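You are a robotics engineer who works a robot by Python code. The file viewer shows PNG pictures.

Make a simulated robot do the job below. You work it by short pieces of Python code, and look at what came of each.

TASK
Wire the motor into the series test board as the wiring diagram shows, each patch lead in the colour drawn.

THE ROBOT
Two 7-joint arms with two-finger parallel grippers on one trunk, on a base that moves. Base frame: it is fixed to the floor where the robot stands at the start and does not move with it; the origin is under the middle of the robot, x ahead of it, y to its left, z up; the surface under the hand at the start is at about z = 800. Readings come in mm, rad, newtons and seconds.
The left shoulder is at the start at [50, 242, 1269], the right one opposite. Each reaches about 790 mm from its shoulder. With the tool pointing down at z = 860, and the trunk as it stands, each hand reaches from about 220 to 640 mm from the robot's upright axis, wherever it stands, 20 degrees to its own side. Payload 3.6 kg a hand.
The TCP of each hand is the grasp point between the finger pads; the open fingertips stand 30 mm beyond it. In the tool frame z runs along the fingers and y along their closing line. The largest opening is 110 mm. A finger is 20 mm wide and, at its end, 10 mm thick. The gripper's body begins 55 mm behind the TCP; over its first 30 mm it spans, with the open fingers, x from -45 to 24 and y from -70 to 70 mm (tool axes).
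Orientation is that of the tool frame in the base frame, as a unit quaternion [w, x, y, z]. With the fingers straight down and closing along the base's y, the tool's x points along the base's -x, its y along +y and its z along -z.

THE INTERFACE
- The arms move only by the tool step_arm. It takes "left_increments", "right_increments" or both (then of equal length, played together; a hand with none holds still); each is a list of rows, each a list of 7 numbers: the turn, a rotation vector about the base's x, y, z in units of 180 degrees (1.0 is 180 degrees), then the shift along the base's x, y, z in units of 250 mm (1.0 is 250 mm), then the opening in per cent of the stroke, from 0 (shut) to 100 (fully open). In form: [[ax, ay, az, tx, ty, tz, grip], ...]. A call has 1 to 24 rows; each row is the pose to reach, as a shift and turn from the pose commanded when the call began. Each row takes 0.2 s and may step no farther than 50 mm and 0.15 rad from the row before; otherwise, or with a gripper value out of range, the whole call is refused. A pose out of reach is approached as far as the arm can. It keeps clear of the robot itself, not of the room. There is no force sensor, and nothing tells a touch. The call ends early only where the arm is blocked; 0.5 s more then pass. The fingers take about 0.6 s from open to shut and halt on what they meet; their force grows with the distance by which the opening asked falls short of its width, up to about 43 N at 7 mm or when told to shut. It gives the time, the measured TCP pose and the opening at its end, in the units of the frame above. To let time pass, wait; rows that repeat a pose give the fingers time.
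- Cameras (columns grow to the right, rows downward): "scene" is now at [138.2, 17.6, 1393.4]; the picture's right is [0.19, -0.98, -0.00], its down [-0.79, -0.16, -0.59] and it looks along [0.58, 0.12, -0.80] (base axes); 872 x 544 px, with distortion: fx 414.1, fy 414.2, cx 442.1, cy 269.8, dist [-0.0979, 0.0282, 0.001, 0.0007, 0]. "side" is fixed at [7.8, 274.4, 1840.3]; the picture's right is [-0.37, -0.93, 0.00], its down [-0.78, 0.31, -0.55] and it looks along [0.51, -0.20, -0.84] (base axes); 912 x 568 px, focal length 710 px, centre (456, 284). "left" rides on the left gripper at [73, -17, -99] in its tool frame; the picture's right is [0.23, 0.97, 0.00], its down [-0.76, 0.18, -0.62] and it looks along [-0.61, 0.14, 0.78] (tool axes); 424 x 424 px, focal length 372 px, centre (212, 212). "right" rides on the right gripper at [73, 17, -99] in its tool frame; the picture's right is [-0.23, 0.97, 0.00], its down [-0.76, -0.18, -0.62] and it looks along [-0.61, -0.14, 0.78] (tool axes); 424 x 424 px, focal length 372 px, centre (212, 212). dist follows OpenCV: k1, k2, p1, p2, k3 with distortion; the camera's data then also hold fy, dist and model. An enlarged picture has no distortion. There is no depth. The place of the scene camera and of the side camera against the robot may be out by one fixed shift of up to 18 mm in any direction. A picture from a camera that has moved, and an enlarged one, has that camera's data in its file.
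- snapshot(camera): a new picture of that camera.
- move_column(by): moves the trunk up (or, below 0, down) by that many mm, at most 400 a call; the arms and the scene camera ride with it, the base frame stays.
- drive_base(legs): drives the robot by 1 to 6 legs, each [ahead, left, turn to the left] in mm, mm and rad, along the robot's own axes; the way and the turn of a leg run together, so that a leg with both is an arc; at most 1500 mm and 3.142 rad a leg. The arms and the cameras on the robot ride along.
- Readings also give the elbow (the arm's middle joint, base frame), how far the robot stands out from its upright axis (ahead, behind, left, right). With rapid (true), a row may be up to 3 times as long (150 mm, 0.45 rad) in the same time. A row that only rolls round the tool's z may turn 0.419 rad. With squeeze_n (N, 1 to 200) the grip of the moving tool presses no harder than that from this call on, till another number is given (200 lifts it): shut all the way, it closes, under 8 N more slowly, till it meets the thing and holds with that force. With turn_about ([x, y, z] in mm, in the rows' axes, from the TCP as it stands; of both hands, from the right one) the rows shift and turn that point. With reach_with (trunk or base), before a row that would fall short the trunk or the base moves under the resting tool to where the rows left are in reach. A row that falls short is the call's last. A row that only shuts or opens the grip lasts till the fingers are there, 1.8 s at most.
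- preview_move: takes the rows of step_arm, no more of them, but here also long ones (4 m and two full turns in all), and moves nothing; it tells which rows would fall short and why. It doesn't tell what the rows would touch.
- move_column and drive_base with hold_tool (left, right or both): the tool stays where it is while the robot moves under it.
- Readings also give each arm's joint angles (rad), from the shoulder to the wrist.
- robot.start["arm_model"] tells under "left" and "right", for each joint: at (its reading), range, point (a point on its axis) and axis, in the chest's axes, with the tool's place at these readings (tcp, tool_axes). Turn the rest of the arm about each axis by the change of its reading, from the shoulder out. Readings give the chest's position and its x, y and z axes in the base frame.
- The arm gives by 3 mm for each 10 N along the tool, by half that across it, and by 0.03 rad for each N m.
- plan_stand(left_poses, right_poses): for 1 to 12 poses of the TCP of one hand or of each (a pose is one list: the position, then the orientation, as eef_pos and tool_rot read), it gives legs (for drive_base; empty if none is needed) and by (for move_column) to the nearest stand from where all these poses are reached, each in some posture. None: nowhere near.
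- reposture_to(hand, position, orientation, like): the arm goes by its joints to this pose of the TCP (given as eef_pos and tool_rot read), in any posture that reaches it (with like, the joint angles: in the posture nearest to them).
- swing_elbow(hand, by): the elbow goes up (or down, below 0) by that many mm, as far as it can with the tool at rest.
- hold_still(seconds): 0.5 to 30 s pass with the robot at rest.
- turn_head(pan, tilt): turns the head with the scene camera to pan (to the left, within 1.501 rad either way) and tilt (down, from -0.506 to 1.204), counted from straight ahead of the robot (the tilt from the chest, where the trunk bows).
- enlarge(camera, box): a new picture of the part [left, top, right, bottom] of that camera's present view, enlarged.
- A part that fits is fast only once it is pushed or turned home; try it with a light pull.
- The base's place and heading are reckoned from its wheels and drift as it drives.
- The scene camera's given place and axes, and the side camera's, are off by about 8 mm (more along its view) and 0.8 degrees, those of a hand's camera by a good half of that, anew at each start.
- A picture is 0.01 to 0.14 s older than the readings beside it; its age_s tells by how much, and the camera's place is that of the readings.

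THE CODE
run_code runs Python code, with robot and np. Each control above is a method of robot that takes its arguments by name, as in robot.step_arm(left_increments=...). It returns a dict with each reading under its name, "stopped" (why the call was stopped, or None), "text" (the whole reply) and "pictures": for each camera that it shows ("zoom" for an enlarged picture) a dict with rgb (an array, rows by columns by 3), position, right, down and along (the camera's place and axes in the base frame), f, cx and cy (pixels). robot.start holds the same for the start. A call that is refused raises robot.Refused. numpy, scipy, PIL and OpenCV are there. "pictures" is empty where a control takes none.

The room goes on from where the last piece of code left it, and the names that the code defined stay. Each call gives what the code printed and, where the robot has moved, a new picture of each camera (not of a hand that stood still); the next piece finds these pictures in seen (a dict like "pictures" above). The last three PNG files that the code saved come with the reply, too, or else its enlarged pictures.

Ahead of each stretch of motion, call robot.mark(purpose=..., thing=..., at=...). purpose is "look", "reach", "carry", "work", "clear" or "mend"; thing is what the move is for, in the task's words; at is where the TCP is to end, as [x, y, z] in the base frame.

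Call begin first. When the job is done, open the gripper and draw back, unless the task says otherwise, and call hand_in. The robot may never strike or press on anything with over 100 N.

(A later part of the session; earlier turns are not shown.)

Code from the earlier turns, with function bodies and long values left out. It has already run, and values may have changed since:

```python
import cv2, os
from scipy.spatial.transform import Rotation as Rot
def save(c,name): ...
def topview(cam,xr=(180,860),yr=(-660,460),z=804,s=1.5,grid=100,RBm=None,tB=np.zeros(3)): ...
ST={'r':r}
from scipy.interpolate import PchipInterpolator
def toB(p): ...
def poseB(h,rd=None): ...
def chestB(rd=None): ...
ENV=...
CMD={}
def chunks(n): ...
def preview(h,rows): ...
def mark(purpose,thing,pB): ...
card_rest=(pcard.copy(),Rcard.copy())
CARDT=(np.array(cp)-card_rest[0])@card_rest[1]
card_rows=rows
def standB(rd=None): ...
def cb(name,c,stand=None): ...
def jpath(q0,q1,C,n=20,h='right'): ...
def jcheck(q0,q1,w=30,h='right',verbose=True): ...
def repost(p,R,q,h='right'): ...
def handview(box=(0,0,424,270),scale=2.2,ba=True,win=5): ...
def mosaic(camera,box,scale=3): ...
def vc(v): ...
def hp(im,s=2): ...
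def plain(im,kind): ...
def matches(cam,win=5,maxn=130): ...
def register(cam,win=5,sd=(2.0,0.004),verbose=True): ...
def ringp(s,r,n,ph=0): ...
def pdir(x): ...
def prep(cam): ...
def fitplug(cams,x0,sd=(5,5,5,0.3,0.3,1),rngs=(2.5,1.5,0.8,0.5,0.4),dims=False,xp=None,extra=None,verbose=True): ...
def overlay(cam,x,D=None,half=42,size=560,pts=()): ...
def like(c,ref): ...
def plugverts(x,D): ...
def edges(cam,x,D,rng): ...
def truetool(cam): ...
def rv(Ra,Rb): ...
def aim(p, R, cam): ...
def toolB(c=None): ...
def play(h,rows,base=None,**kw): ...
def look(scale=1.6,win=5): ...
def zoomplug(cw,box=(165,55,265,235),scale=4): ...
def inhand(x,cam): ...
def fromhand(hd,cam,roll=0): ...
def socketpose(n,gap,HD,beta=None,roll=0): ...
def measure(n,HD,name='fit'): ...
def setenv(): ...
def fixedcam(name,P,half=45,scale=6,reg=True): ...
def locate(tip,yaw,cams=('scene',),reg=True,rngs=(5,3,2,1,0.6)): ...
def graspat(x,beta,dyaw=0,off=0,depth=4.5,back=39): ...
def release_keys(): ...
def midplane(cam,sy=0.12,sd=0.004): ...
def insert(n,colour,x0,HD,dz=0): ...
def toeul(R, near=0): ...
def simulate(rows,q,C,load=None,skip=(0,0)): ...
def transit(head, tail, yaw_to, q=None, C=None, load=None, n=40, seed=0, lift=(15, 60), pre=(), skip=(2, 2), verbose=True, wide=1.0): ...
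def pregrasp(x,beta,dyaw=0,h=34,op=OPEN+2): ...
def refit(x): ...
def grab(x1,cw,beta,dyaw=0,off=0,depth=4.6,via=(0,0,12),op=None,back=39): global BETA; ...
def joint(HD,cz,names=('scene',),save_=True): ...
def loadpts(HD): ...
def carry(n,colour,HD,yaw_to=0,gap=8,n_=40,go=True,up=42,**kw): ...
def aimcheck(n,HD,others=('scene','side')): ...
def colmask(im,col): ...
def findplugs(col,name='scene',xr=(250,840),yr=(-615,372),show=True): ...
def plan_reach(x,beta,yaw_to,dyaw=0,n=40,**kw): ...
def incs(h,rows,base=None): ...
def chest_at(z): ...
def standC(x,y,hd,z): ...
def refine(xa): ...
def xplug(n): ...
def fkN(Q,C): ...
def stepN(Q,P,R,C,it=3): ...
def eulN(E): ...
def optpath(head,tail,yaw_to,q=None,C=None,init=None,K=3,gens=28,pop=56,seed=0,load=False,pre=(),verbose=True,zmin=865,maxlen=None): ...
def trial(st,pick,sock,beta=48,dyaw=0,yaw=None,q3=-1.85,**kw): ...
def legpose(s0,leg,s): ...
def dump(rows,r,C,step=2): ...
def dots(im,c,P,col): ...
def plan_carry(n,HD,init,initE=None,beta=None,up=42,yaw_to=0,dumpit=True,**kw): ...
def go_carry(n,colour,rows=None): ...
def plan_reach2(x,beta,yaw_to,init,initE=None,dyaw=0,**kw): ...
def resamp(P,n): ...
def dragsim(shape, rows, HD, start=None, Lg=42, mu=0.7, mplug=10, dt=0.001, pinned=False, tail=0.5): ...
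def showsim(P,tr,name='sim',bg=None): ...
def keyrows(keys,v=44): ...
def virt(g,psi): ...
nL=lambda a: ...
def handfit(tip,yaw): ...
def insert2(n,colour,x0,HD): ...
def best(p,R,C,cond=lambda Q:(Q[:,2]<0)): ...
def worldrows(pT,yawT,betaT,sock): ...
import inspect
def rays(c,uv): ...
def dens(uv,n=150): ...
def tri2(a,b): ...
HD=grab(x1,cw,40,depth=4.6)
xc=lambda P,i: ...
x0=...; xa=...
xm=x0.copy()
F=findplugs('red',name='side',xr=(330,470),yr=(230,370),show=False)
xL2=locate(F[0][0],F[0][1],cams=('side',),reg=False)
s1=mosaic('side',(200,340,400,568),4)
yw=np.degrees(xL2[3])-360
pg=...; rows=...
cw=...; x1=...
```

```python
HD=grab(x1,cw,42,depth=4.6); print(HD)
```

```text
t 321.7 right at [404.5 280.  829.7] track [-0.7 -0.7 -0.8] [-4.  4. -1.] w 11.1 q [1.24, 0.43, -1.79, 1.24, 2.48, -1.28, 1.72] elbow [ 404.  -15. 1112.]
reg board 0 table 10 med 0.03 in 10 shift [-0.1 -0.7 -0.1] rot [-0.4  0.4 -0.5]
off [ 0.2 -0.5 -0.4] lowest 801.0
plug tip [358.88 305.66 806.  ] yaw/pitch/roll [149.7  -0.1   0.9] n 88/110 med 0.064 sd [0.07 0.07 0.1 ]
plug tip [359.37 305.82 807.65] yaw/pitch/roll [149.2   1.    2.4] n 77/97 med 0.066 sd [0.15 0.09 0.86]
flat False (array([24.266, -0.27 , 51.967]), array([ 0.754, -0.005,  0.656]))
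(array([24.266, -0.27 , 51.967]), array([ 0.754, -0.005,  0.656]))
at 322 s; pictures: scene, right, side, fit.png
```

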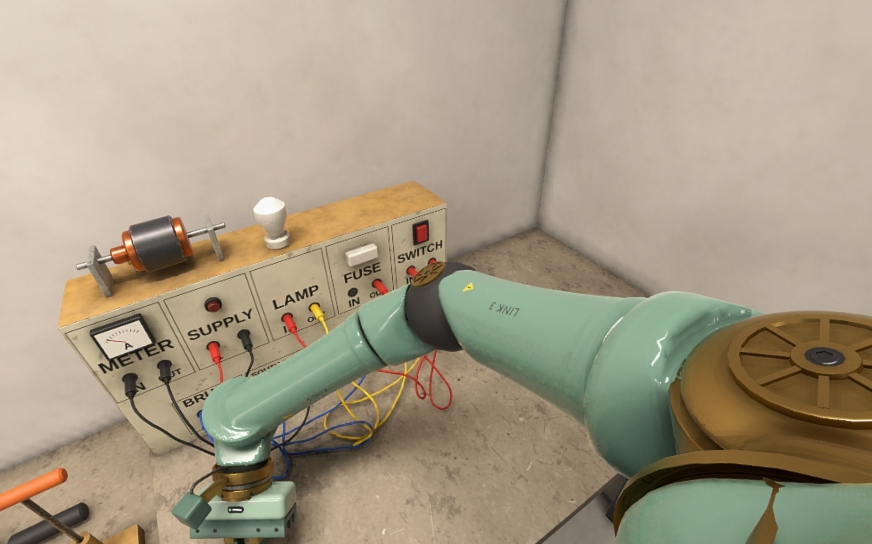

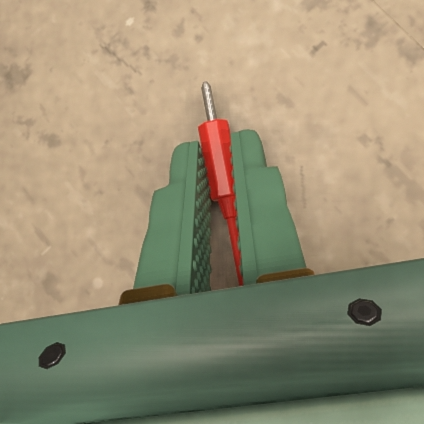

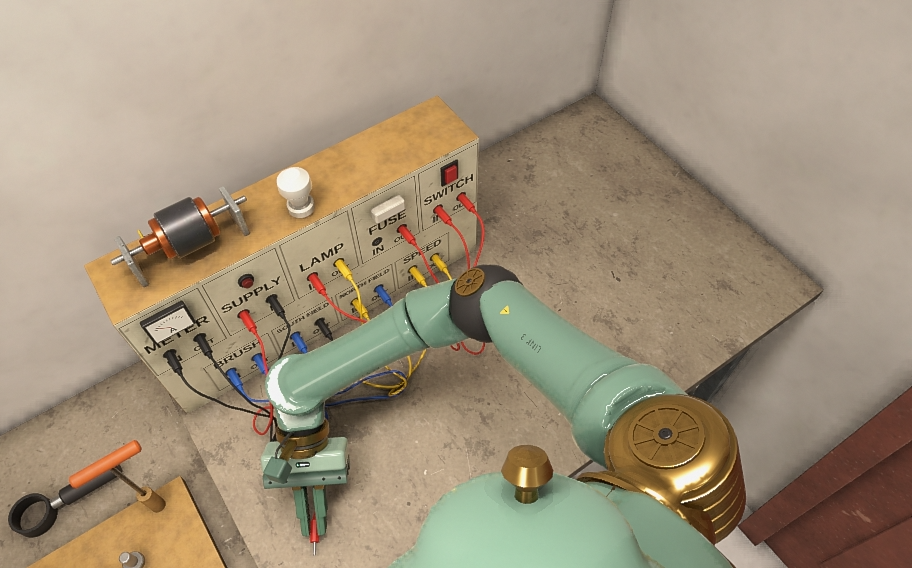

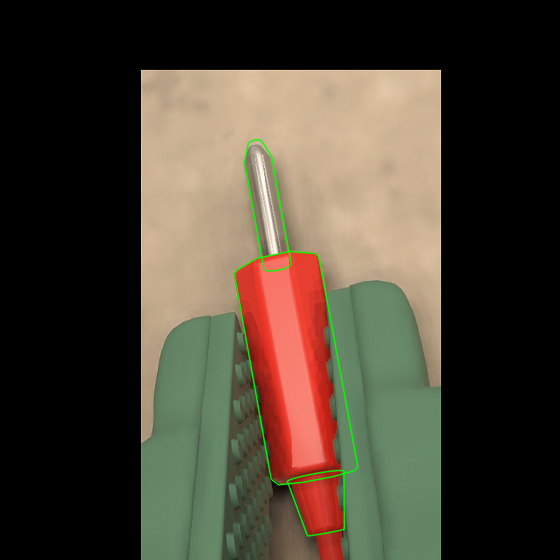

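```python
cz=ST['cz'];xh=fromhand(HD,cz);cs=fixedcam('side',xh[:3]-pdir(xh)*20,half=40,reg=False)
for r0 in (0,0.1,-0.1,0.2,-0.2):
    xs_=xh.copy();xs_[5]=r0;xs_[2]=806;xs_[4]=0
    x4,q=fitplug([cz,cs],xs_,sd=(2,2,1,0.1,0.05,0.15),rngs=(1.5,1,0.7,0.5,0.4),extra=midplane(cz));print(inhand(x4,cz))
    if r0==0: save(np.hstack([overlay(c,x4,size=700) for c in(cz,cs)]),'joint');xj=x4
```

```text
plug tip [359.14 305.69 806.23] yaw/pitch/roll [149.5  -0.9   3. ] n 184/214 med 0.059 sd [0.04 0.05 0.27]
(array([23.406, -0.487, 53.113]), array([ 0.732, -0.011,  0.681]))
plug tip [359.14 305.69 806.24] yaw/pitch/roll [149.6  -0.9   2.8] n 181/210 med 0.063 sd [0.04 0.05 0.27]
(array([23.412, -0.488, 53.109]), array([ 0.732, -0.011,  0.681]))
plug tip [359.14 305.7  806.21] yaw/pitch/roll [149.6  -0.9   2.7] n 176/204 med 0.062 sd [0.04 0.05 0.27]
(array([23.399, -0.48 , 53.125]), array([ 0.732, -0.011,  0.681]))
plug tip [359.15 305.7  806.22] yaw/pitch/roll [149.5  -0.9   3.1] n 179/208 med 0.059 sd [0.04 0.05 0.27]
(array([23.399, -0.48 , 53.123]), array([ 0.732, -0.01 ,  0.681]))
plug tip [359.2  305.79 806.09] yaw/pitch/roll [149.5  -1.1  -3.6] n 173/213 med 0.070 sd [0.04 0.05 0.27]
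(array([23.32 , -0.375, 53.219]), array([ 0.73 , -0.011,  0.684]))
at 322 s; pictures: joint.png
```

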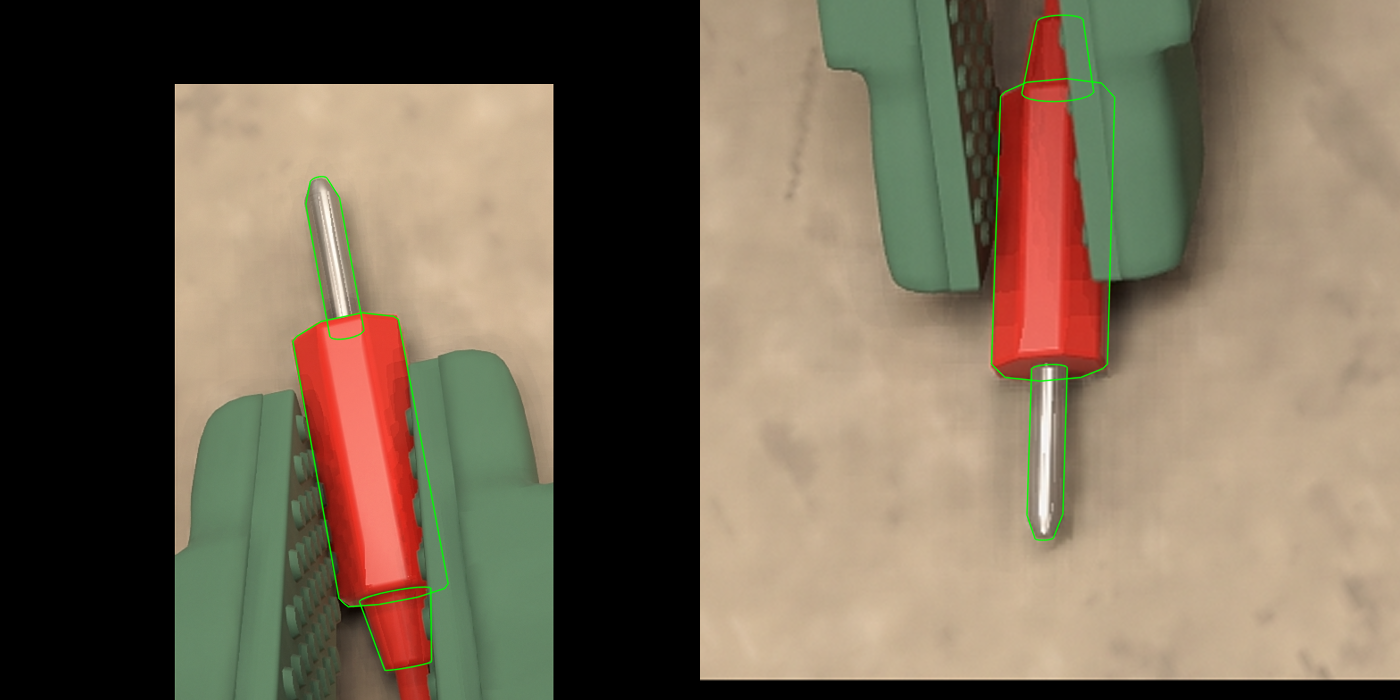

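```python
HD=inhand(xj,cz)
anc=np.array([555,235,810.])
xc=lambda P,i:0.08*np.clip(np.linalg.norm(P-anc,axis=1)-290,0,None)
rows,r=plan_carry('fuse_in',HD,[(430,240,930),(470,165,975),(515,70,1003)],[(195,38,0),(260,38,0),(322,40,0)],up=55,yaw_to=360,zmin=885,gens=40,q6=-0.55,ezend=1120,xcost=xc)
print(chunks(len(rows)))
```

```text
cost 46 rows 32 [[393, 202, 917, 188, 34, 0], [429, 132, 985, 256, 34, 0], [561, 67, 1030, 346, 39, 0]]
   q [ 0.69  1.14 -0.77  2.04  0.96 -1.49 -1.57] mg 0.31 j6 dq 0.38 err 0.1 elbow [ 297. -227. 1131.] {'body': (26.9, 'hang_supL', 2), 'finger': (9.9, 'hang_lamp_out', 28), 'load': (11.9, 'hang_lamp_out', 28), 'fore': (15.9, 'hang_supL', 2)}
0 [405. 281. 840.] [149.  42.  -0.] el [ 407.  -16. 1119.] wr [514. 215. 981.] [ 1.3  0.4 -1.8  1.3  2.5 -1.3  1.7]
3 [402. 265. 901.] [156.  40.  -0.] el [ 418.  -34. 1157.] wr [ 514.  215. 1046.] [ 1.4  0.5 -1.8  1.5  2.5 -1.4  1.8]
6 [394. 216. 912.] [180.  35.   0.] el [ 423.  -39. 1178.] wr [ 503.  216. 1068.] [ 1.5  0.5 -1.8  1.5  2.5 -1.6  1.7]
9 [396. 182. 933.] [-156.   34.    0.] el [ 426.  -36. 1194.] wr [ 492.  226. 1090.] [ 1.5  0.5 -1.9  1.6  2.5 -1.9  1.5]
12 [408. 157. 959.] [-132.   34.    0.] el [ 429.  -32. 1214.] wr [ 478.  236. 1117.] [ 1.6  0.5 -1.9  1.7  2.5 -2.1  1.4]
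15 [426. 136. 982.] [-108.   34.    0.] el [ 429.  -39. 1226.] wr [ 457.  236. 1140.] [ 1.6  0.5 -1.9  1.8  2.5 -2.3  1.2]
18 [454. 119. 999.] [-83.  34.   0.] el [ 426.  -56. 1228.] wr [ 442.  224. 1157.] [ 1.6  0.6 -1.8  1.9  2.4 -2.5  0.9]
21 [ 500.  107. 1015.] [-59.  35.   0.] el [ 418.  -84. 1216.] wr [ 445.  200. 1171.] [ 1.6  0.7 -1.7  1.9  2.1 -2.5  0.5]
24 [ 543.   91. 1026.] [-35.  37.  -0.] el [ 391. -126. 1160.] wr [ 451.  157. 1179.] [ 1.3  0.8 -1.3  2.   1.7 -2.5 -0.2]
27 [ 561.   57. 1028.] [-11.  39.  -0.] el [ 335. -180. 1113.] wr [ 443.   81. 1175.] [ 0.9  1.  -0.8  2.1  1.2 -2.1 -1.1]
30 [590.   5. 994.] [-1. 43.  0.] el [ 294. -230. 1134.] wr [ 460.    7. 1133.] [ 0.7  1.2 -0.8  2.1  1.  -1.5 -1.5]
every row is in reach
[(np.int64(0), np.int64(16)), (np.int64(16), np.int64(32))]
at 322 s; pictures: scene, side
```

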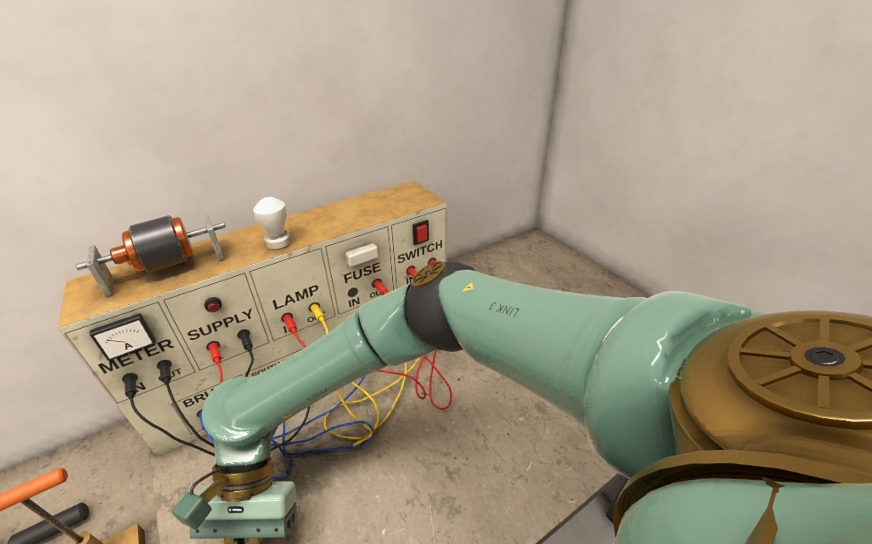

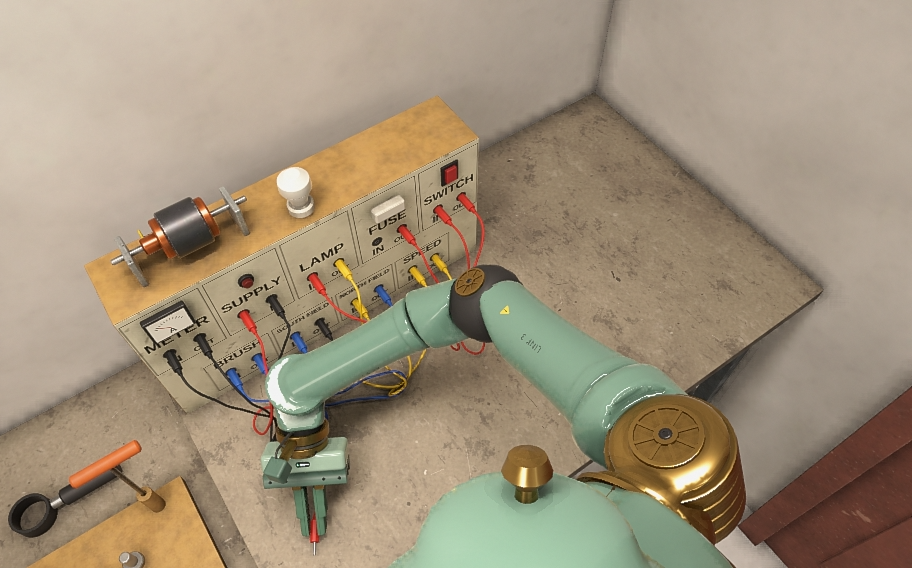

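```python
xc=lambda P,i:0.08*np.clip(np.linalg.norm(P-anc,axis=1)-290,0,None)+0.03*np.clip(P[:,2]-1005,0,None)
best=[]
for sd_,ini in((1,[(425,215,920),(455,135,955),(505,45,990)]),(2,[(410,200,915),(450,110,950),(510,30,990)])):
    rows,r=plan_carry('fuse_in',HD,ini,[(195,36,0),(262,36,0),(328,40,0)],up=55,yaw_to=360,zmin=885,gens=40,q6=-0.55,ezend=1120,xcost=xc,seed=sd_);best.append((rows,r))
```

```text
cost 46 rows 32 [[391, 227, 912, 177, 38, 0], [480, 89, 969, 272, 37, -1], [486, 21, 977, 346, 36, 0]]
   q [ 0.69  1.14 -0.77  2.04  0.96 -1.49 -1.57] mg 0.16 j4 dq 0.31 err 0.1 elbow [ 297. -227. 1132.] {'body': (26.9, 'hang_sup_N', 15), 'finger': (1.7, 'hang_li', 28), 'load': (13.4, 'hang_li', 28), 'fore': (16.3, 'hang_supL', 2)}
0 [405. 281. 840.] [149.  42.  -0.] el [ 407.  -16. 1119.] wr [514. 215. 981.] [ 1.3  0.4 -1.8  1.3  2.5 -1.3  1.7]
3 [400. 264. 901.] [157.  41.  -0.] el [ 417.  -34. 1155.] wr [ 514.  216. 1045.] [ 1.4  0.5 -1.8  1.4  2.5 -1.4  1.8]
6 [392. 220. 915.] [-179.   38.   -0.] el [ 421.  -34. 1167.] wr [ 509.  221. 1065.] [ 1.4  0.5 -1.8  1.5  2.6 -1.7  1.7]
9 [410. 180. 934.] [-154.   38.   -1.] el [ 424.  -29. 1178.] wr [ 515.  229. 1084.] [ 1.5  0.5 -1.8  1.5  2.6 -2.1  1.5]
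12 [442. 143. 950.] [-130.   37.   -1.] el [ 427.  -29. 1192.] wr [ 517.  230. 1102.] [ 1.5  0.5 -1.8  1.5  2.6 -2.3  1.3]
15 [471. 110. 963.] [-106.   37.   -1.] el [ 425.  -46. 1198.] wr [ 504.  220. 1115.] [ 1.5  0.6 -1.8  1.6  2.5 -2.5  1.1]
18 [481.  82. 970.] [-82.  37.  -1.] el [ 417.  -81. 1195.] wr [ 467.  195. 1122.] [ 1.5  0.7 -1.7  1.8  2.3 -2.6  0.8]
21 [482.  60. 972.] [-58.  37.  -1.] el [ 394. -128. 1173.] wr [ 423.  156. 1125.] [ 1.4  0.8 -1.6  2.1  2.  -2.6  0.4]
24 [483.  39. 974.] [-34.  36.  -0.] el [ 335. -181. 1114.] wr [ 390.  102. 1127.] [ 0.9  1.  -1.1  2.3  1.5 -2.5 -0.2]
27 [495.  16. 982.] [-10.  37.  -0.] el [ 284. -236. 1132.] wr [ 382.   36. 1133.] [ 0.6  1.2 -0.8  2.4  1.1 -1.9 -1.1]
30 [590.   5. 996.] [-1. 43.  0.] el [ 295. -230. 1134.] wr [ 461.    7. 1135.] [ 0.7  1.2 -0.8  2.1  1.  -1.5 -1.5]
every row is in reach
cost 46 rows 32 [[405, 224, 918, 184, 38, 0], [474, 127, 932, 264, 37, 0], [488, 21, 982, 347, 37, 0]]
   q [ 0.96  1.22 -1.11  2.04  0.96 -1.4  -1.48] mg 0.16 j4 dq 0.28 err 0.1 elbow [ 308. -232. 1166.] {'body': (19.2, 'hang_sup_N', 15), 'finger': (2.9, 'hang_li', 28), 'load': (13.3, 'hang_li', 28), 'fore': (16.4, 'hang_supL', 2)}
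0 [405. 281. 840.] [149.  42.  -0.] el [ 407.  -16. 1119.] wr [514. 215. 981.] [ 1.3  0.4 -1.8  1.3  2.5 -1.3  1.7]
3 [405. 268. 904.] [157.  41.  -0.] el [ 418.  -31. 1155.] wr [ 518.  218. 1048.] [ 1.4  0.5 -1.8  1.4  2.5 -1.4  1.8]
6 [405. 228. 917.] [-179.   38.   -0.] el [ 421.  -25. 1165.] wr [ 521.  229. 1068.] [ 1.4  0.5 -1.8  1.4  2.6 -1.8  1.7]
9 [416. 196. 923.] [-155.   37.   -0.] el [ 424.  -12. 1170.] wr [ 520.  243. 1074.] [ 1.4  0.4 -1.8  1.4  2.6 -2.1  1.5]
12 [443. 167. 926.] [-131.   37.   -0.] el [ 425.   -2. 1176.] wr [ 519.  253. 1078.] [ 1.5  0.4 -1.8  1.4  2.6 -2.3  1.3]
15 [468. 139. 930.] [-107.   37.   -0.] el [ 424.  -14. 1174.] wr [ 502.  249. 1082.] [ 1.5  0.5 -1.8  1.5  2.4 -2.4  1.1]
18 [477. 109. 937.] [-82.  37.  -0.] el [ 420.  -50. 1174.] wr [ 463.  223. 1089.] [ 1.4  0.6 -1.8  1.7  2.2 -2.5  0.8]
21 [479.  78. 948.] [-58.  37.  -0.] el [ 401. -106. 1164.] wr [ 420.  176. 1100.] [ 1.4  0.7 -1.7  2.   1.9 -2.5  0.4]
24 [482.  47. 963.] [-34.  37.  -0.] el [ 349. -175. 1131.] wr [ 388.  112. 1115.] [ 1.   1.  -1.3  2.2  1.5 -2.4 -0.2]
27 [495.  17. 986.] [-10.  38.  -0.] el [ 299. -238. 1165.] wr [ 381.   38. 1137.] [ 0.9  1.2 -1.2  2.4  1.1 -1.8 -1. ]
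30 [590.   5. 996.] [-1. 43.  0.] el [ 305. -235. 1169.] wr [ 461.    7. 1135.] [ 1.   1.2 -1.1  2.1  1.  -1.4 -1.5]
every row is in reach
at 322 s; pictures: scene, side
```

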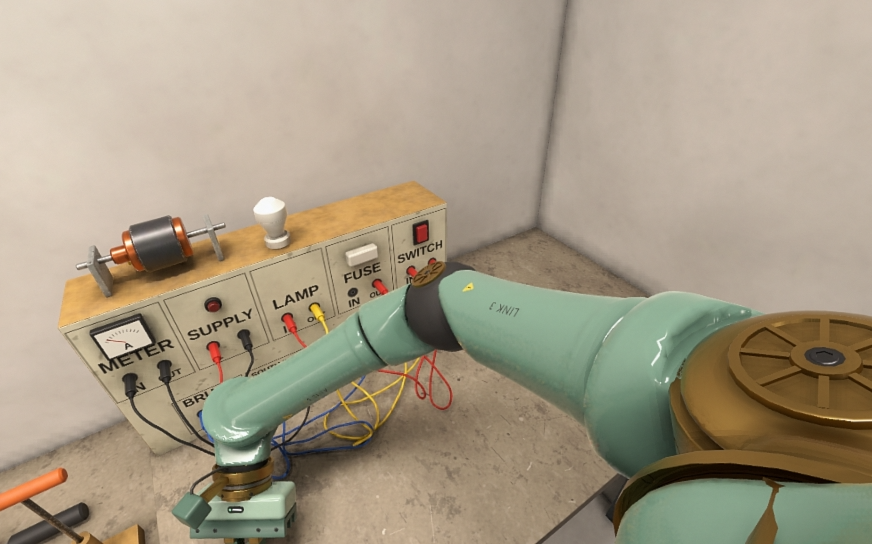

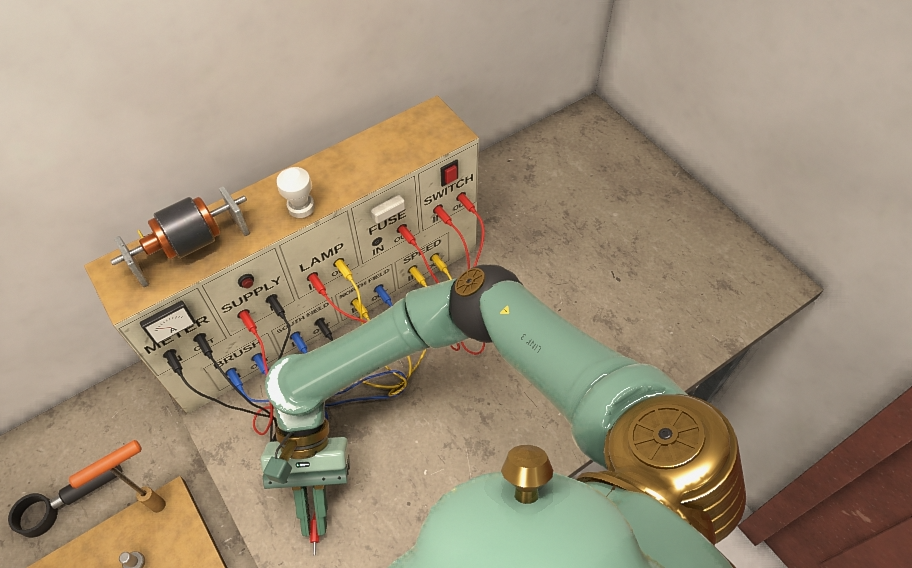

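```python
rows=best[1][0];ST['rows']=rows
mark('carry','red patch lead to FUSE IN',ST['ps']+[26,0,0]);ok=play('right',rows[:21])
s1=mosaic('side',(150,290,480,500),3); save(s1['rgb'],'a');s2=mosaic('scene',(110,320,440,530),3); save(s2['rgb'],'b')
```

```text
t 326.4 right at [478.   88.8 943.1] track [-0.5  0.1 -0.4] [-2. -5. -4.] w 10.4 q [1.44, 0.68, -1.78, 1.92, 2.0, -2.47, 0.57] elbow [ 414.  -84. 1178.]
at 326 s; pictures: scene, right, side, a.png, b.png
```

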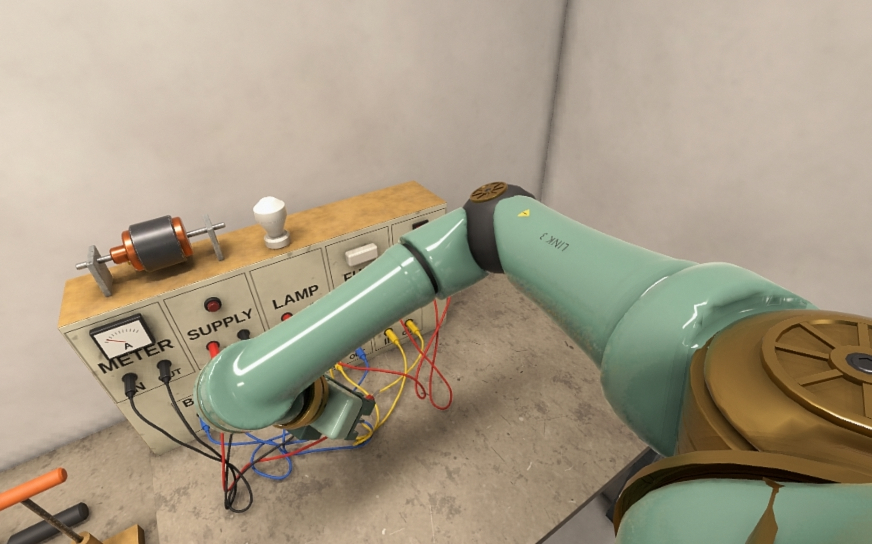

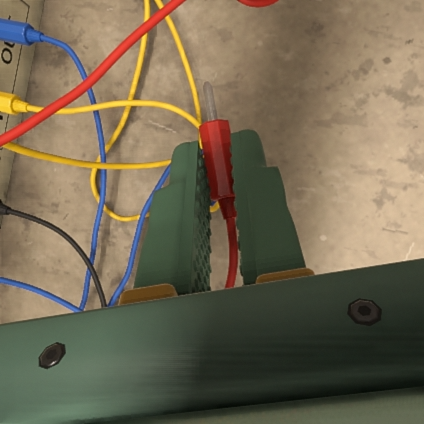

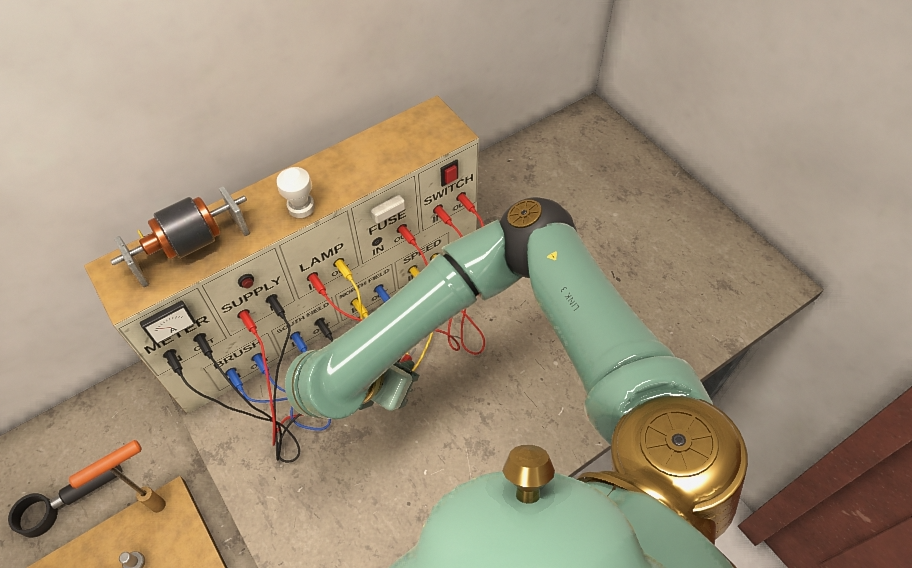

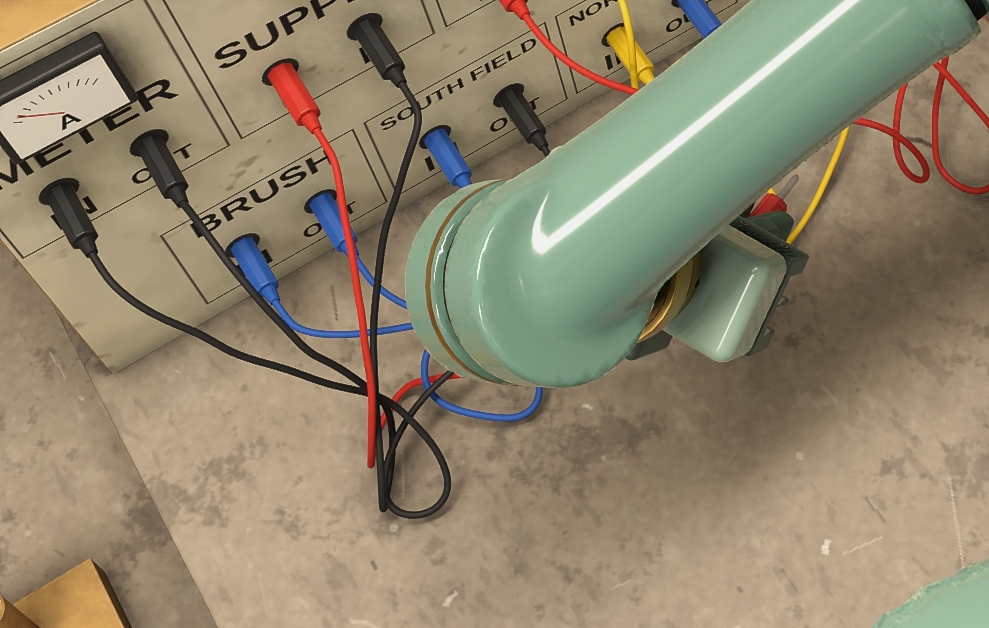

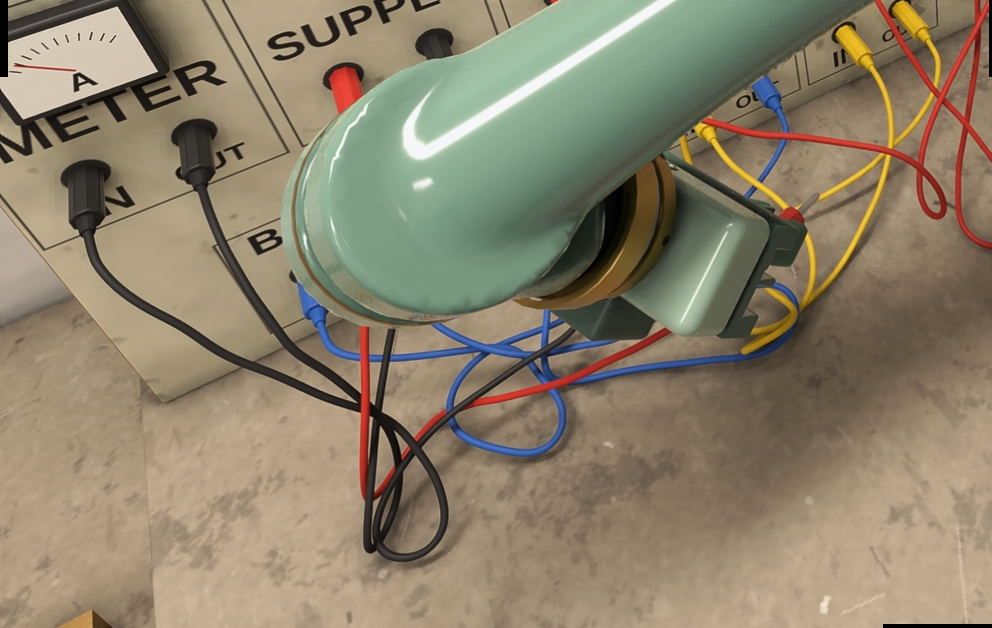

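```python
rest=[CMD['right']]+rows[21:];n=len(rest)-1
from scipy.spatial.transform import Slerp
fP=PchipInterpolator(np.arange(n+1),np.array([k[0] for k in rest]));fR=Slerp(np.arange(n+1),Rot.from_matrix(np.array([k[1] for k in rest])))
m=16;u=np.arange(1,m+1)/m;ts=n*(u-0.06*np.sin(np.pi*u))
r2=[(fP(t),fR(min(t,n)).as_matrix(),0) for t in ts]
pv=preview('right',r2);print(pv)
if 'every row' in pv and play('right',r2):
    x0,xa=aimcheck('fuse_in',HD)
```

```text
every row is in reach
t 329.8 right at [596.3   6.  993.1] track [-0.4  0.6  0.2] [-2. -1. -2.] w 10.4 q [1.24, 1.25, -1.44, 2.05, 0.95, -1.34, -1.4] elbow [ 317. -235. 1192.]
reg board 47 table 1 med 0.04 in 48 shift [-0.7 -1.3 -0.3] rot [ 0.5  0.2 -0.9]
plug tip [648.13   3.87 970.15] yaw/pitch/roll [-1.  -0.1  2. ] n 105/120 med 0.054 sd [0.1  0.09 0.4 ]
expected [648.35   4.52 970.23] [-0.3  0. ] to socket [ 8.15  0.85 -0.61] true-cmd [-1.7 -0.6  0.3]
reg board 49 table 71 med 0.03 in 119 shift [-0.1 -0.2 -0. ] rot [ 0.2 -0.2  0.1]
at 330 s; pictures: scene, right, side, aim.png
```

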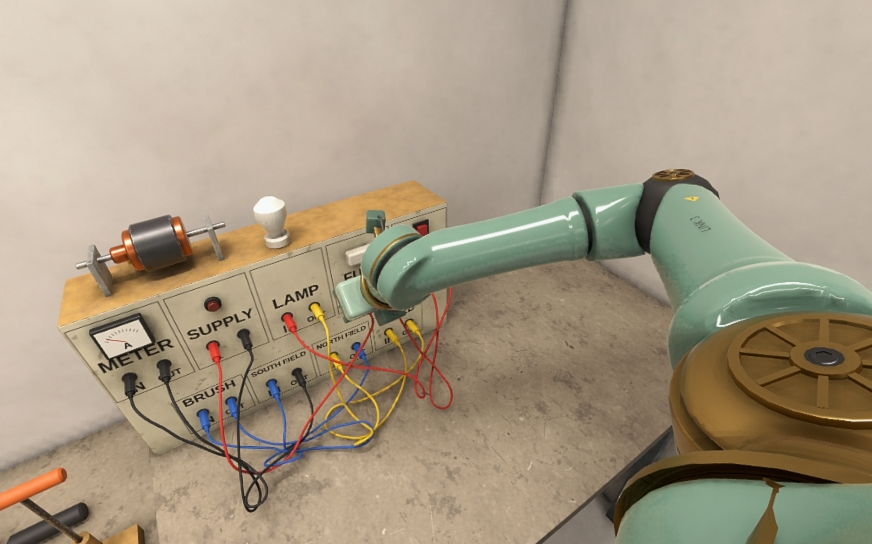

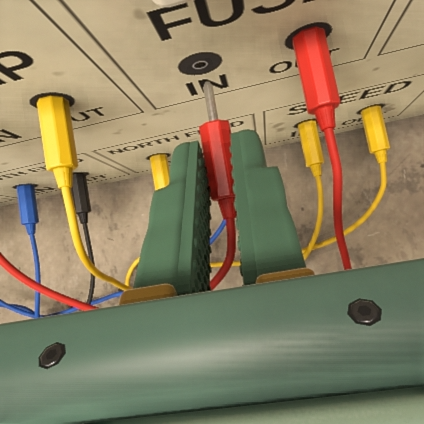

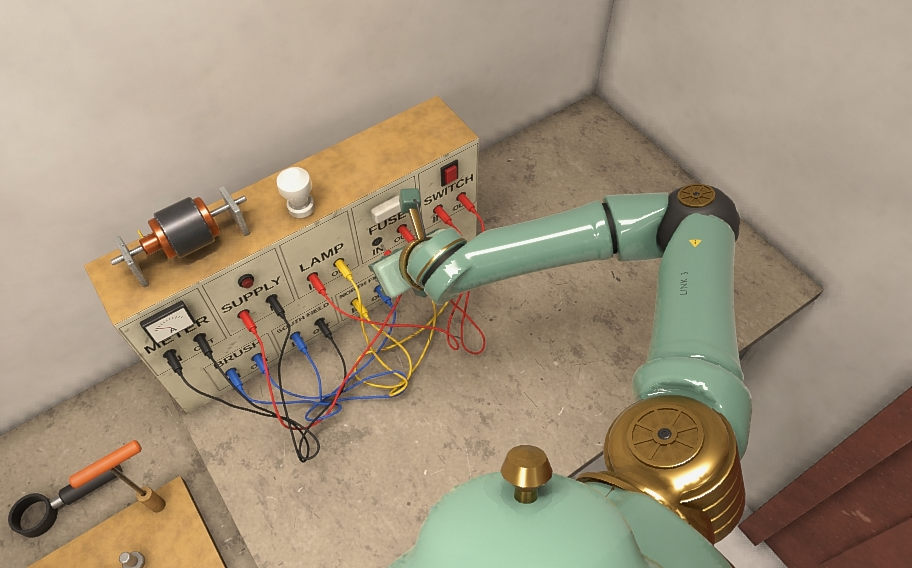

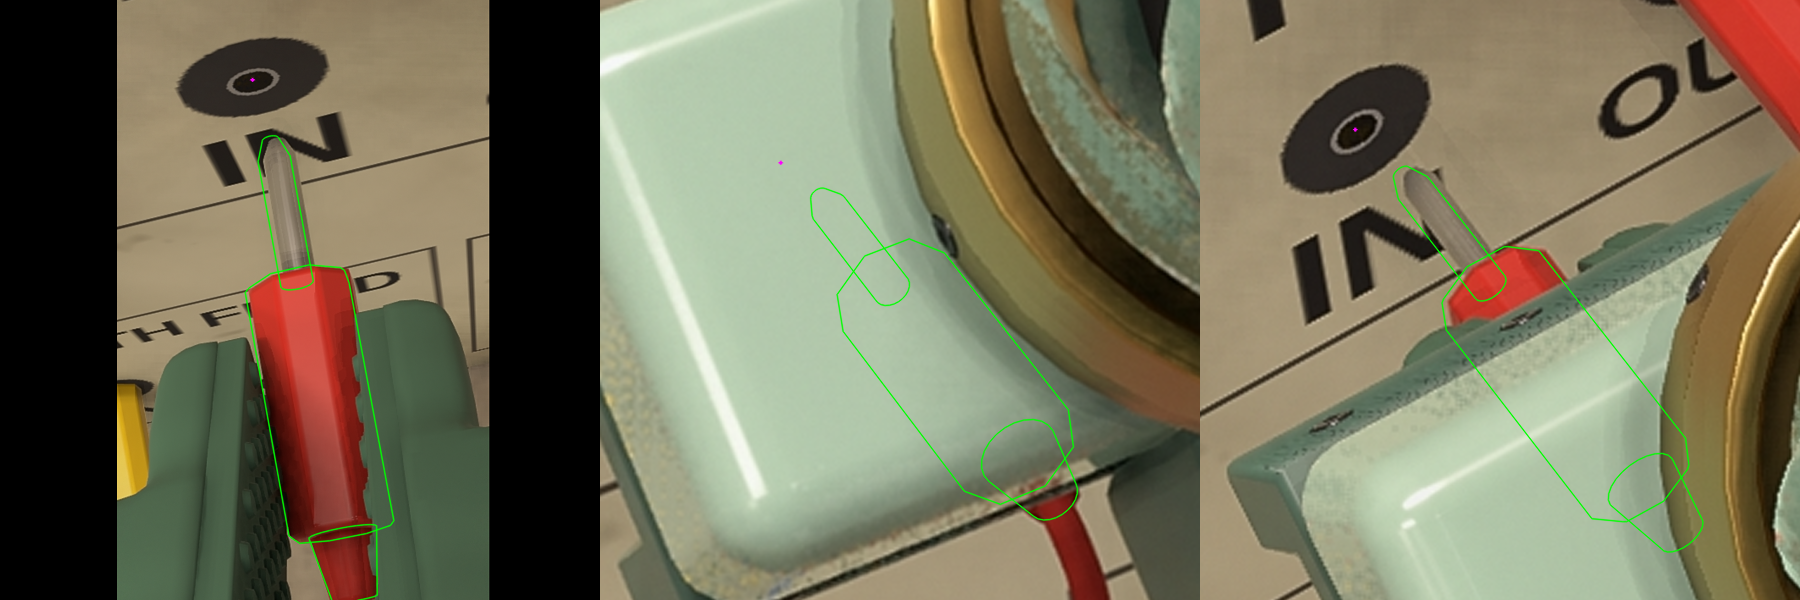

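```python
HD=inhand(xa,ST['cs'][0]);print(HD)
res=insert2('fuse_in','red',xa,HD)
```

```text
(array([23.199,  0.165, 53.022]), array([0.731, 0.002, 0.683]))
{'body': (31.0, 'fuse'), 'cam': (59.4, 'fuse'), 'finger': (17.3, 'P_fuse_out')}
t 331.0 right at [610.6   5.5 993.6] track [-0.5 -1.4  1.3] [-1. -0. -4.] w 10.4 q [1.24, 1.22, -1.43, 1.99, 0.96, -1.32, -1.44] elbow [ 323. -227. 1189.]
reg board 40 table 0 med 0.05 in 40 shift [-1.3  0.8 -1.5] rot [ 0.1 -0.  -0.1]
entered: depth 5.4 (by plug 5.4) side 0.0 up -0.2
t 332.7 right at [623.3   6.  993.4] track [ 1. -1.  1.] [-3.  0. -4.] w 10.4 q [1.25, 1.2, -1.42, 1.94, 0.97, -1.3, -1.47] elbow [ 330. -222. 1187.]
reg board 25 table 0 med 0.05 in 24 shift [-1.2 -0.  -1.2] rot [1.9 0.1 0.4]
after pull: depth 18.13 (by plug 18.30) side -0.1 up -0.1
at 333 s; pictures: scene, right, side, ins.png
```

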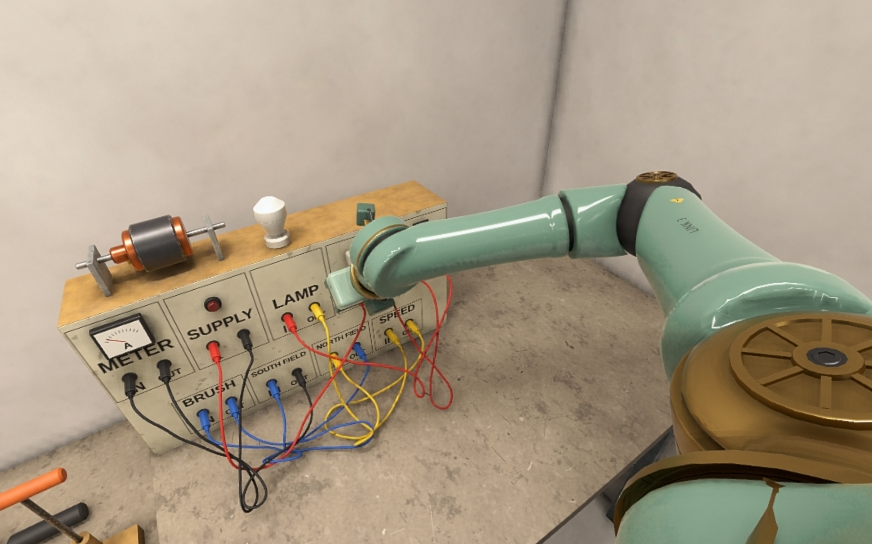

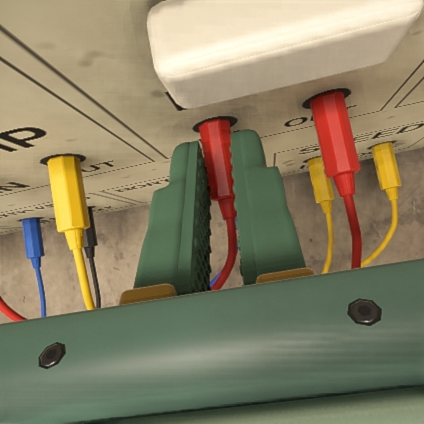

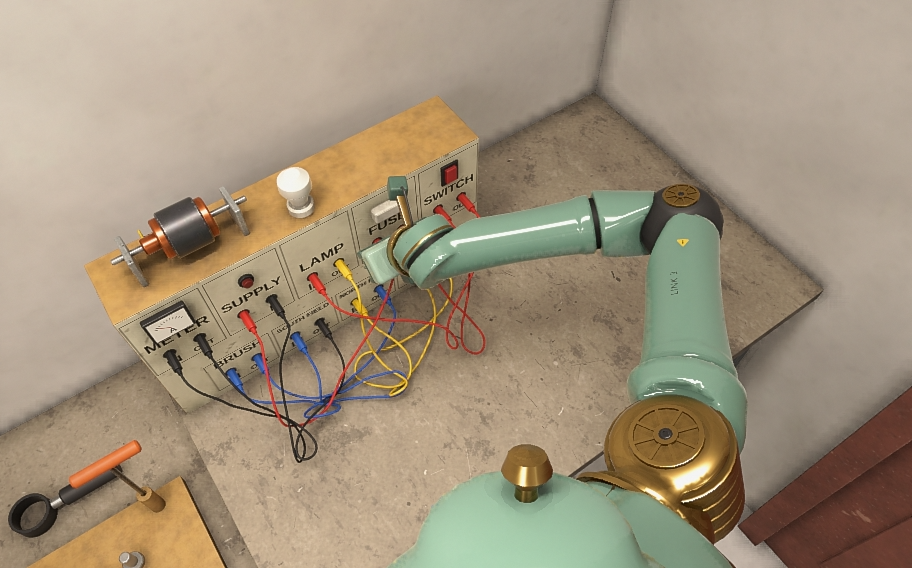

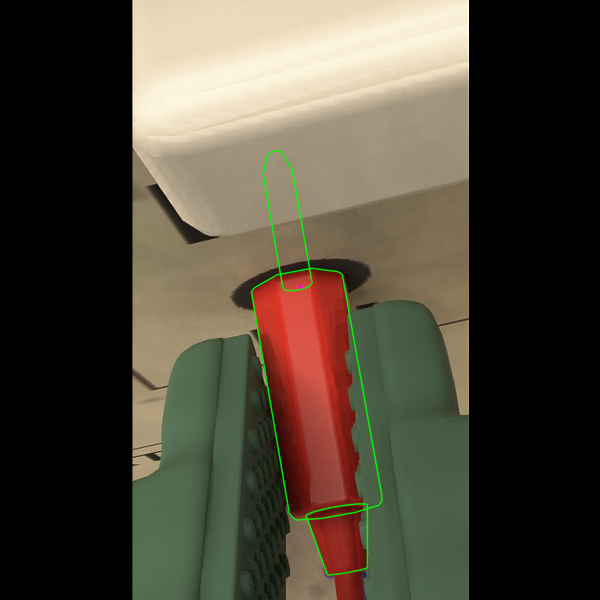

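```python
print(CARDT.shape,card_rest)
CB=CARDT@card_rest[1].T+card_rest[0];print(CB.min(0),CB.max(0))
print([ (k[0].round().tolist()) for k in card_rows])
print(poseB('left'),standB());print({k:v for k,v in ST['r'].items() if k not in('pictures','text')})
```

```text
(285, 3) (array([ 506.29 , -106.3  , 1051.558]), array([[-0.213,  0.864, -0.456],
       [ 0.906, -0.   , -0.423],
       [-0.365, -0.503, -0.783]]))
[ 361. -321.  801.] [ 553.      98.    1063.766]
[[504.0, -101.0, 1284.0], [495.0, -84.0, 1293.0], [482.0, -57.0, 1307.0], [466.0, -22.0, 1323.0], [452.0, 13.0, 1338.0], [440.0, 50.0, 1351.0], [428.0, 88.0, 1364.0], [418.0, 126.0, 1376.0], [408.0, 165.0, 1386.0], [398.0, 204.0, 1393.0], [390.0, 244.0, 1397.0], [384.0, 284.0, 1400.0], [377.0, 325.0, 1403.0], [371.0, 366.0, 1404.0], [363.0, 406.0, 1405.0], [353.0, 445.0, 1405.0], [341.0, 485.0, 1405.0], [327.0, 524.0, 1405.0], [315.0, 555.0, 1405.0], [308.0, 574.0, 1405.0], [305.0, 580.0, 1405.0]]
(array([ -40.283,  871.386, 1158.759]), array([[-0.893, -0.121,  0.434],
       [-0.163,  0.985, -0.06 ],
       [-0.421, -0.124, -0.899]])) (np.float64(-6.014104120585843), np.float64(216.49427094266332), np.float64(17.418595820769326))
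{'stopped': None, 't': 332.7, 'left_eef_pos': [-236.9, 840.3, 1159.4], 'left_tool_rot': [0.224, -0.183, 0.957, -0.022], 'left_width': 2.5, 'left_joint angles': [1.19, 2.398, -1.279, 1.716, 2.773, -1.522, -0.44], 'left_elbow': [-405.9, 557.0, 1347.2], 'right_eef_pos': [605.4, 147.8, 992.3], 'right_tool_rot': [-0.037, 0.925, 0.1, 0.364], 'right_width': 10.4, 'right_joint angles': [1.25, 1.201, -1.422, 1.937, 0.97, -1.3, -1.47], 'right_elbow': [370.5, -140.7, 1187.3], "right joints allow a turn about the tool's z of": [5.934, -1.571], 'trunk travel left (down, up)': [-358.0, 405.0], 'robot x, y, heading': [-55.5, 210.1, 0.532], 'stands out': [566.0, 314.0, 726.0, 590.0], 'chest position': [-24.2, 230.7, 1243.9], 'chest axes': [[0.857, 0.5054, -0.1011], [-0.508, 0.8614, -0.0001], [0.087, 0.0515, 0.9949]], 'head pan, tilt': [-0.899, 0.62]}
at 333 s; pictures: none, as the robot has not moved
```

```python
s0=robot.start
print({k:v for k,v in s0.items() if k not in('pictures','text','arm_model')})
p0,R0=poseB('right',s0);print(p0,toeul(R0),toB(s0['right_elbow']),standB(s0),chestB(s0))
print(poseB('left',s0),toB(s0['left_elbow']))
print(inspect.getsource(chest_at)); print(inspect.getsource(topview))
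import matplotlib
```

```text
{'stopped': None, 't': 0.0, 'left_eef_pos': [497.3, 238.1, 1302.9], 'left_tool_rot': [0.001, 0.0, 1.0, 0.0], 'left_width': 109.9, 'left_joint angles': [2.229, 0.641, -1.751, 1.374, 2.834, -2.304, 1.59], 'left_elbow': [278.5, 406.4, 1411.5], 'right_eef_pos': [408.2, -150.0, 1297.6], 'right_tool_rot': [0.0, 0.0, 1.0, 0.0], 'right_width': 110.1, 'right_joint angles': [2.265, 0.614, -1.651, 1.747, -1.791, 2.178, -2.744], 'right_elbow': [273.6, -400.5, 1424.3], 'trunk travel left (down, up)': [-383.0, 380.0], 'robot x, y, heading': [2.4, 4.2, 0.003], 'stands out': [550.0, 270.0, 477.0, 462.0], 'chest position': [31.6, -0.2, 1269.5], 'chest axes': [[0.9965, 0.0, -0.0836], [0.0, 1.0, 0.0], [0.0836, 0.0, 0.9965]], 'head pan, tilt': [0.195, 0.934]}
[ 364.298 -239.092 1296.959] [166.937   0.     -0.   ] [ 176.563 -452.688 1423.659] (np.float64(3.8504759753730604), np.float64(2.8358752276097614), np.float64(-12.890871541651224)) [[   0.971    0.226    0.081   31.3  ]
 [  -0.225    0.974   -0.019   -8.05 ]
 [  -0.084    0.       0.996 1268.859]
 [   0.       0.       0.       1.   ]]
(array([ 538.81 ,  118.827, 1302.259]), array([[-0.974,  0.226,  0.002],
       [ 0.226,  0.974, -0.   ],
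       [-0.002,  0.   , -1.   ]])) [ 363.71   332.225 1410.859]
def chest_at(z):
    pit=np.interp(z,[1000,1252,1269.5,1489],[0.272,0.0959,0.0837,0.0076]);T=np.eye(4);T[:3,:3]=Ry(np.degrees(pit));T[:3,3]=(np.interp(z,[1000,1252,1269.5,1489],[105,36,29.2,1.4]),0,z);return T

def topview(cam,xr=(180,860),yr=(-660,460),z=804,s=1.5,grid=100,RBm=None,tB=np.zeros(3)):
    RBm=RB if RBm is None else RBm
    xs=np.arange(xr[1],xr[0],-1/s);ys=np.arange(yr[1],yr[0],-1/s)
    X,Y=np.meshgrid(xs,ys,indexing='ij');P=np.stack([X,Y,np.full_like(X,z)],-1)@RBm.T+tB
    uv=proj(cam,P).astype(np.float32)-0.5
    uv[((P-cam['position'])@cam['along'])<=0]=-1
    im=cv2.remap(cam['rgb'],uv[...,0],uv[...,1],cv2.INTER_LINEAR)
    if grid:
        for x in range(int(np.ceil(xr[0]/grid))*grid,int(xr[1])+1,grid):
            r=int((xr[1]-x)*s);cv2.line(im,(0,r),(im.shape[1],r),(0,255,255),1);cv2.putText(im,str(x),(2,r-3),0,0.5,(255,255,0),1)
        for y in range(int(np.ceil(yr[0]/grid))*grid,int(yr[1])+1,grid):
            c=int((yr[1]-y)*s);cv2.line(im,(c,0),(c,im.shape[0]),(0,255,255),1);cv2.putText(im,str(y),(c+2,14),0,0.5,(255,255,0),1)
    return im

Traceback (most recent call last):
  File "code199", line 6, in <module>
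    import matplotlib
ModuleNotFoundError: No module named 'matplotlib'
at 333 s; pictures: none, as the robot has not moved
```

```python
CB=CARDT@card_rest[1].T+card_rest[0]
low=CB[CB[:,2]<803];print(low.round().tolist())
cS=cb('side',mosaic('side',[200,150,700,568],2.5))
im=topview(cS,(300,670),(-380,250),z=802,s=2,RBm=np.eye(3)).copy()
for p in low: cv2.circle(im,(int((250-p[1])*2),int((670-p[0])*2)),4,(255,0,255),-1)
save(im,'top')
```

```text
[[361.0, -321.0, 801.0], [393.0, -321.0, 801.0], [425.0, -321.0, 801.0], [457.0, -321.0, 801.0], [489.0, -321.0, 801.0], [521.0, -321.0, 801.0], [553.0, -321.0, 801.0], [361.0, -291.0, 801.0], [393.0, -291.0, 801.0], [425.0, -291.0, 801.0], [457.0, -291.0, 801.0], [489.0, -291.0, 801.0], [521.0, -291.0, 801.0], [553.0, -291.0, 801.0], [361.0, -261.0, 801.0], [393.0, -261.0, 801.0], [425.0, -261.0, 801.0], [457.0, -261.0, 801.0], [489.0, -261.0, 801.0], [521.0, -261.0, 801.0], [553.0, -261.0, 801.0], [361.0, -231.0, 801.0], [393.0, -231.0, 801.0], [425.0, -231.0, 801.0], [457.0, -231.0, 801.0], [489.0, -231.0, 801.0], [521.0, -231.0, 801.0], [553.0, -231.0, 801.0], [361.0, -201.0, 801.0], [393.0, -201.0, 801.0], [425.0, -201.0, 801.0], [457.0, -201.0, 801.0], [489.0, -201.0, 801.0], [521.0, -201.0, 801.0], [553.0, -201.0, 801.0], [361.0, -171.0, 801.0], [393.0, -171.0, 801.0], [425.0, -171.0, 801.0], [457.0, -171.0, 801.0], [489.0, -171.0, 801.0], [521.0, -171.0, 801.0], [553.0, -171.0, 801.0], [361.0, -141.0, 801.0], [393.0, -141.0, 801.0], [425.0, -141.0, 801.0], [457.0, -141.0, 801.0], [489.0, -141.0, 801.0], [521.0, -141.0, 801.0], [553.0, -141.0, 801.0], [361.0, -112.0, 801.0], [393.0, -112.0, 801.0], [425.0, -112.0, 801.0], [457.0, -112.0, 801.0], [489.0, -112.0, 801.0], [521.0, -112.0, 801.0], [553.0, -112.0, 801.0], [361.0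, -82.0, 801.0], [393.0, -82.0, 801.0], [425.0, -82.0, 801.0], [457.0, -82.0, 801.0], [489.0, -82.0, 801.0], [521.0, -82.0, 801.0], [553.0, -82.0, 801.0], [361.0, -52.0, 801.0], [393.0, -52.0, 801.0], [425.0, -52.0, 801.0], [457.0, -52.0, 801.0], [489.0, -52.0, 801.0], [521.0, -52.0, 801.0], [553.0, -52.0, 801.0], [361.0, -22.0, 801.0], [393.0, -22.0, 801.0], [425.0, -22.0, 801.0], [457.0, -22.0, 801.0], [489.0, -22.0, 801.0], [521.0, -22.0, 801.0], [553.0, -22.0, 801.0], [361.0, 8.0, 801.0], [393.0, 8.0, 801.0], [425.0, 8.0, 801.0], [457.0, 8.0, 801.0], [489.0, 8.0, 801.0], [521.0, 8.0, 801.0], [553.0, 8.0, 801.0], [361.0, 38.0, 801.0], [393.0, 38.0, 801.0], [425.0, 38.0, 801.0], [457.0, 38.0, 801.0], [489.0, 38.0, 801.0], [521.0, 38.0, 801.0], [553.0, 38.0, 801.0], [361.0, 68.0, 801.0], [393.0, 68.0, 801.0], [425.0, 68.0, 801.0], [457.0, 68.0, 801.0], [489.0, 68.0, 801.0], [521.0, 68.0, 801.0], [553.0, 68.0, 801.0], [361.0, 98.0, 801.0], [393.0, 98.0, 801.0], [425.0, 98.0, 801.0], [457.0, 98.0, 801.0], [489.0, 98.0, 801.0], [521.0, 98.0, 801.0], [553.0, 98.0, 801.0]]
at 333 s; pictures: top.png
```

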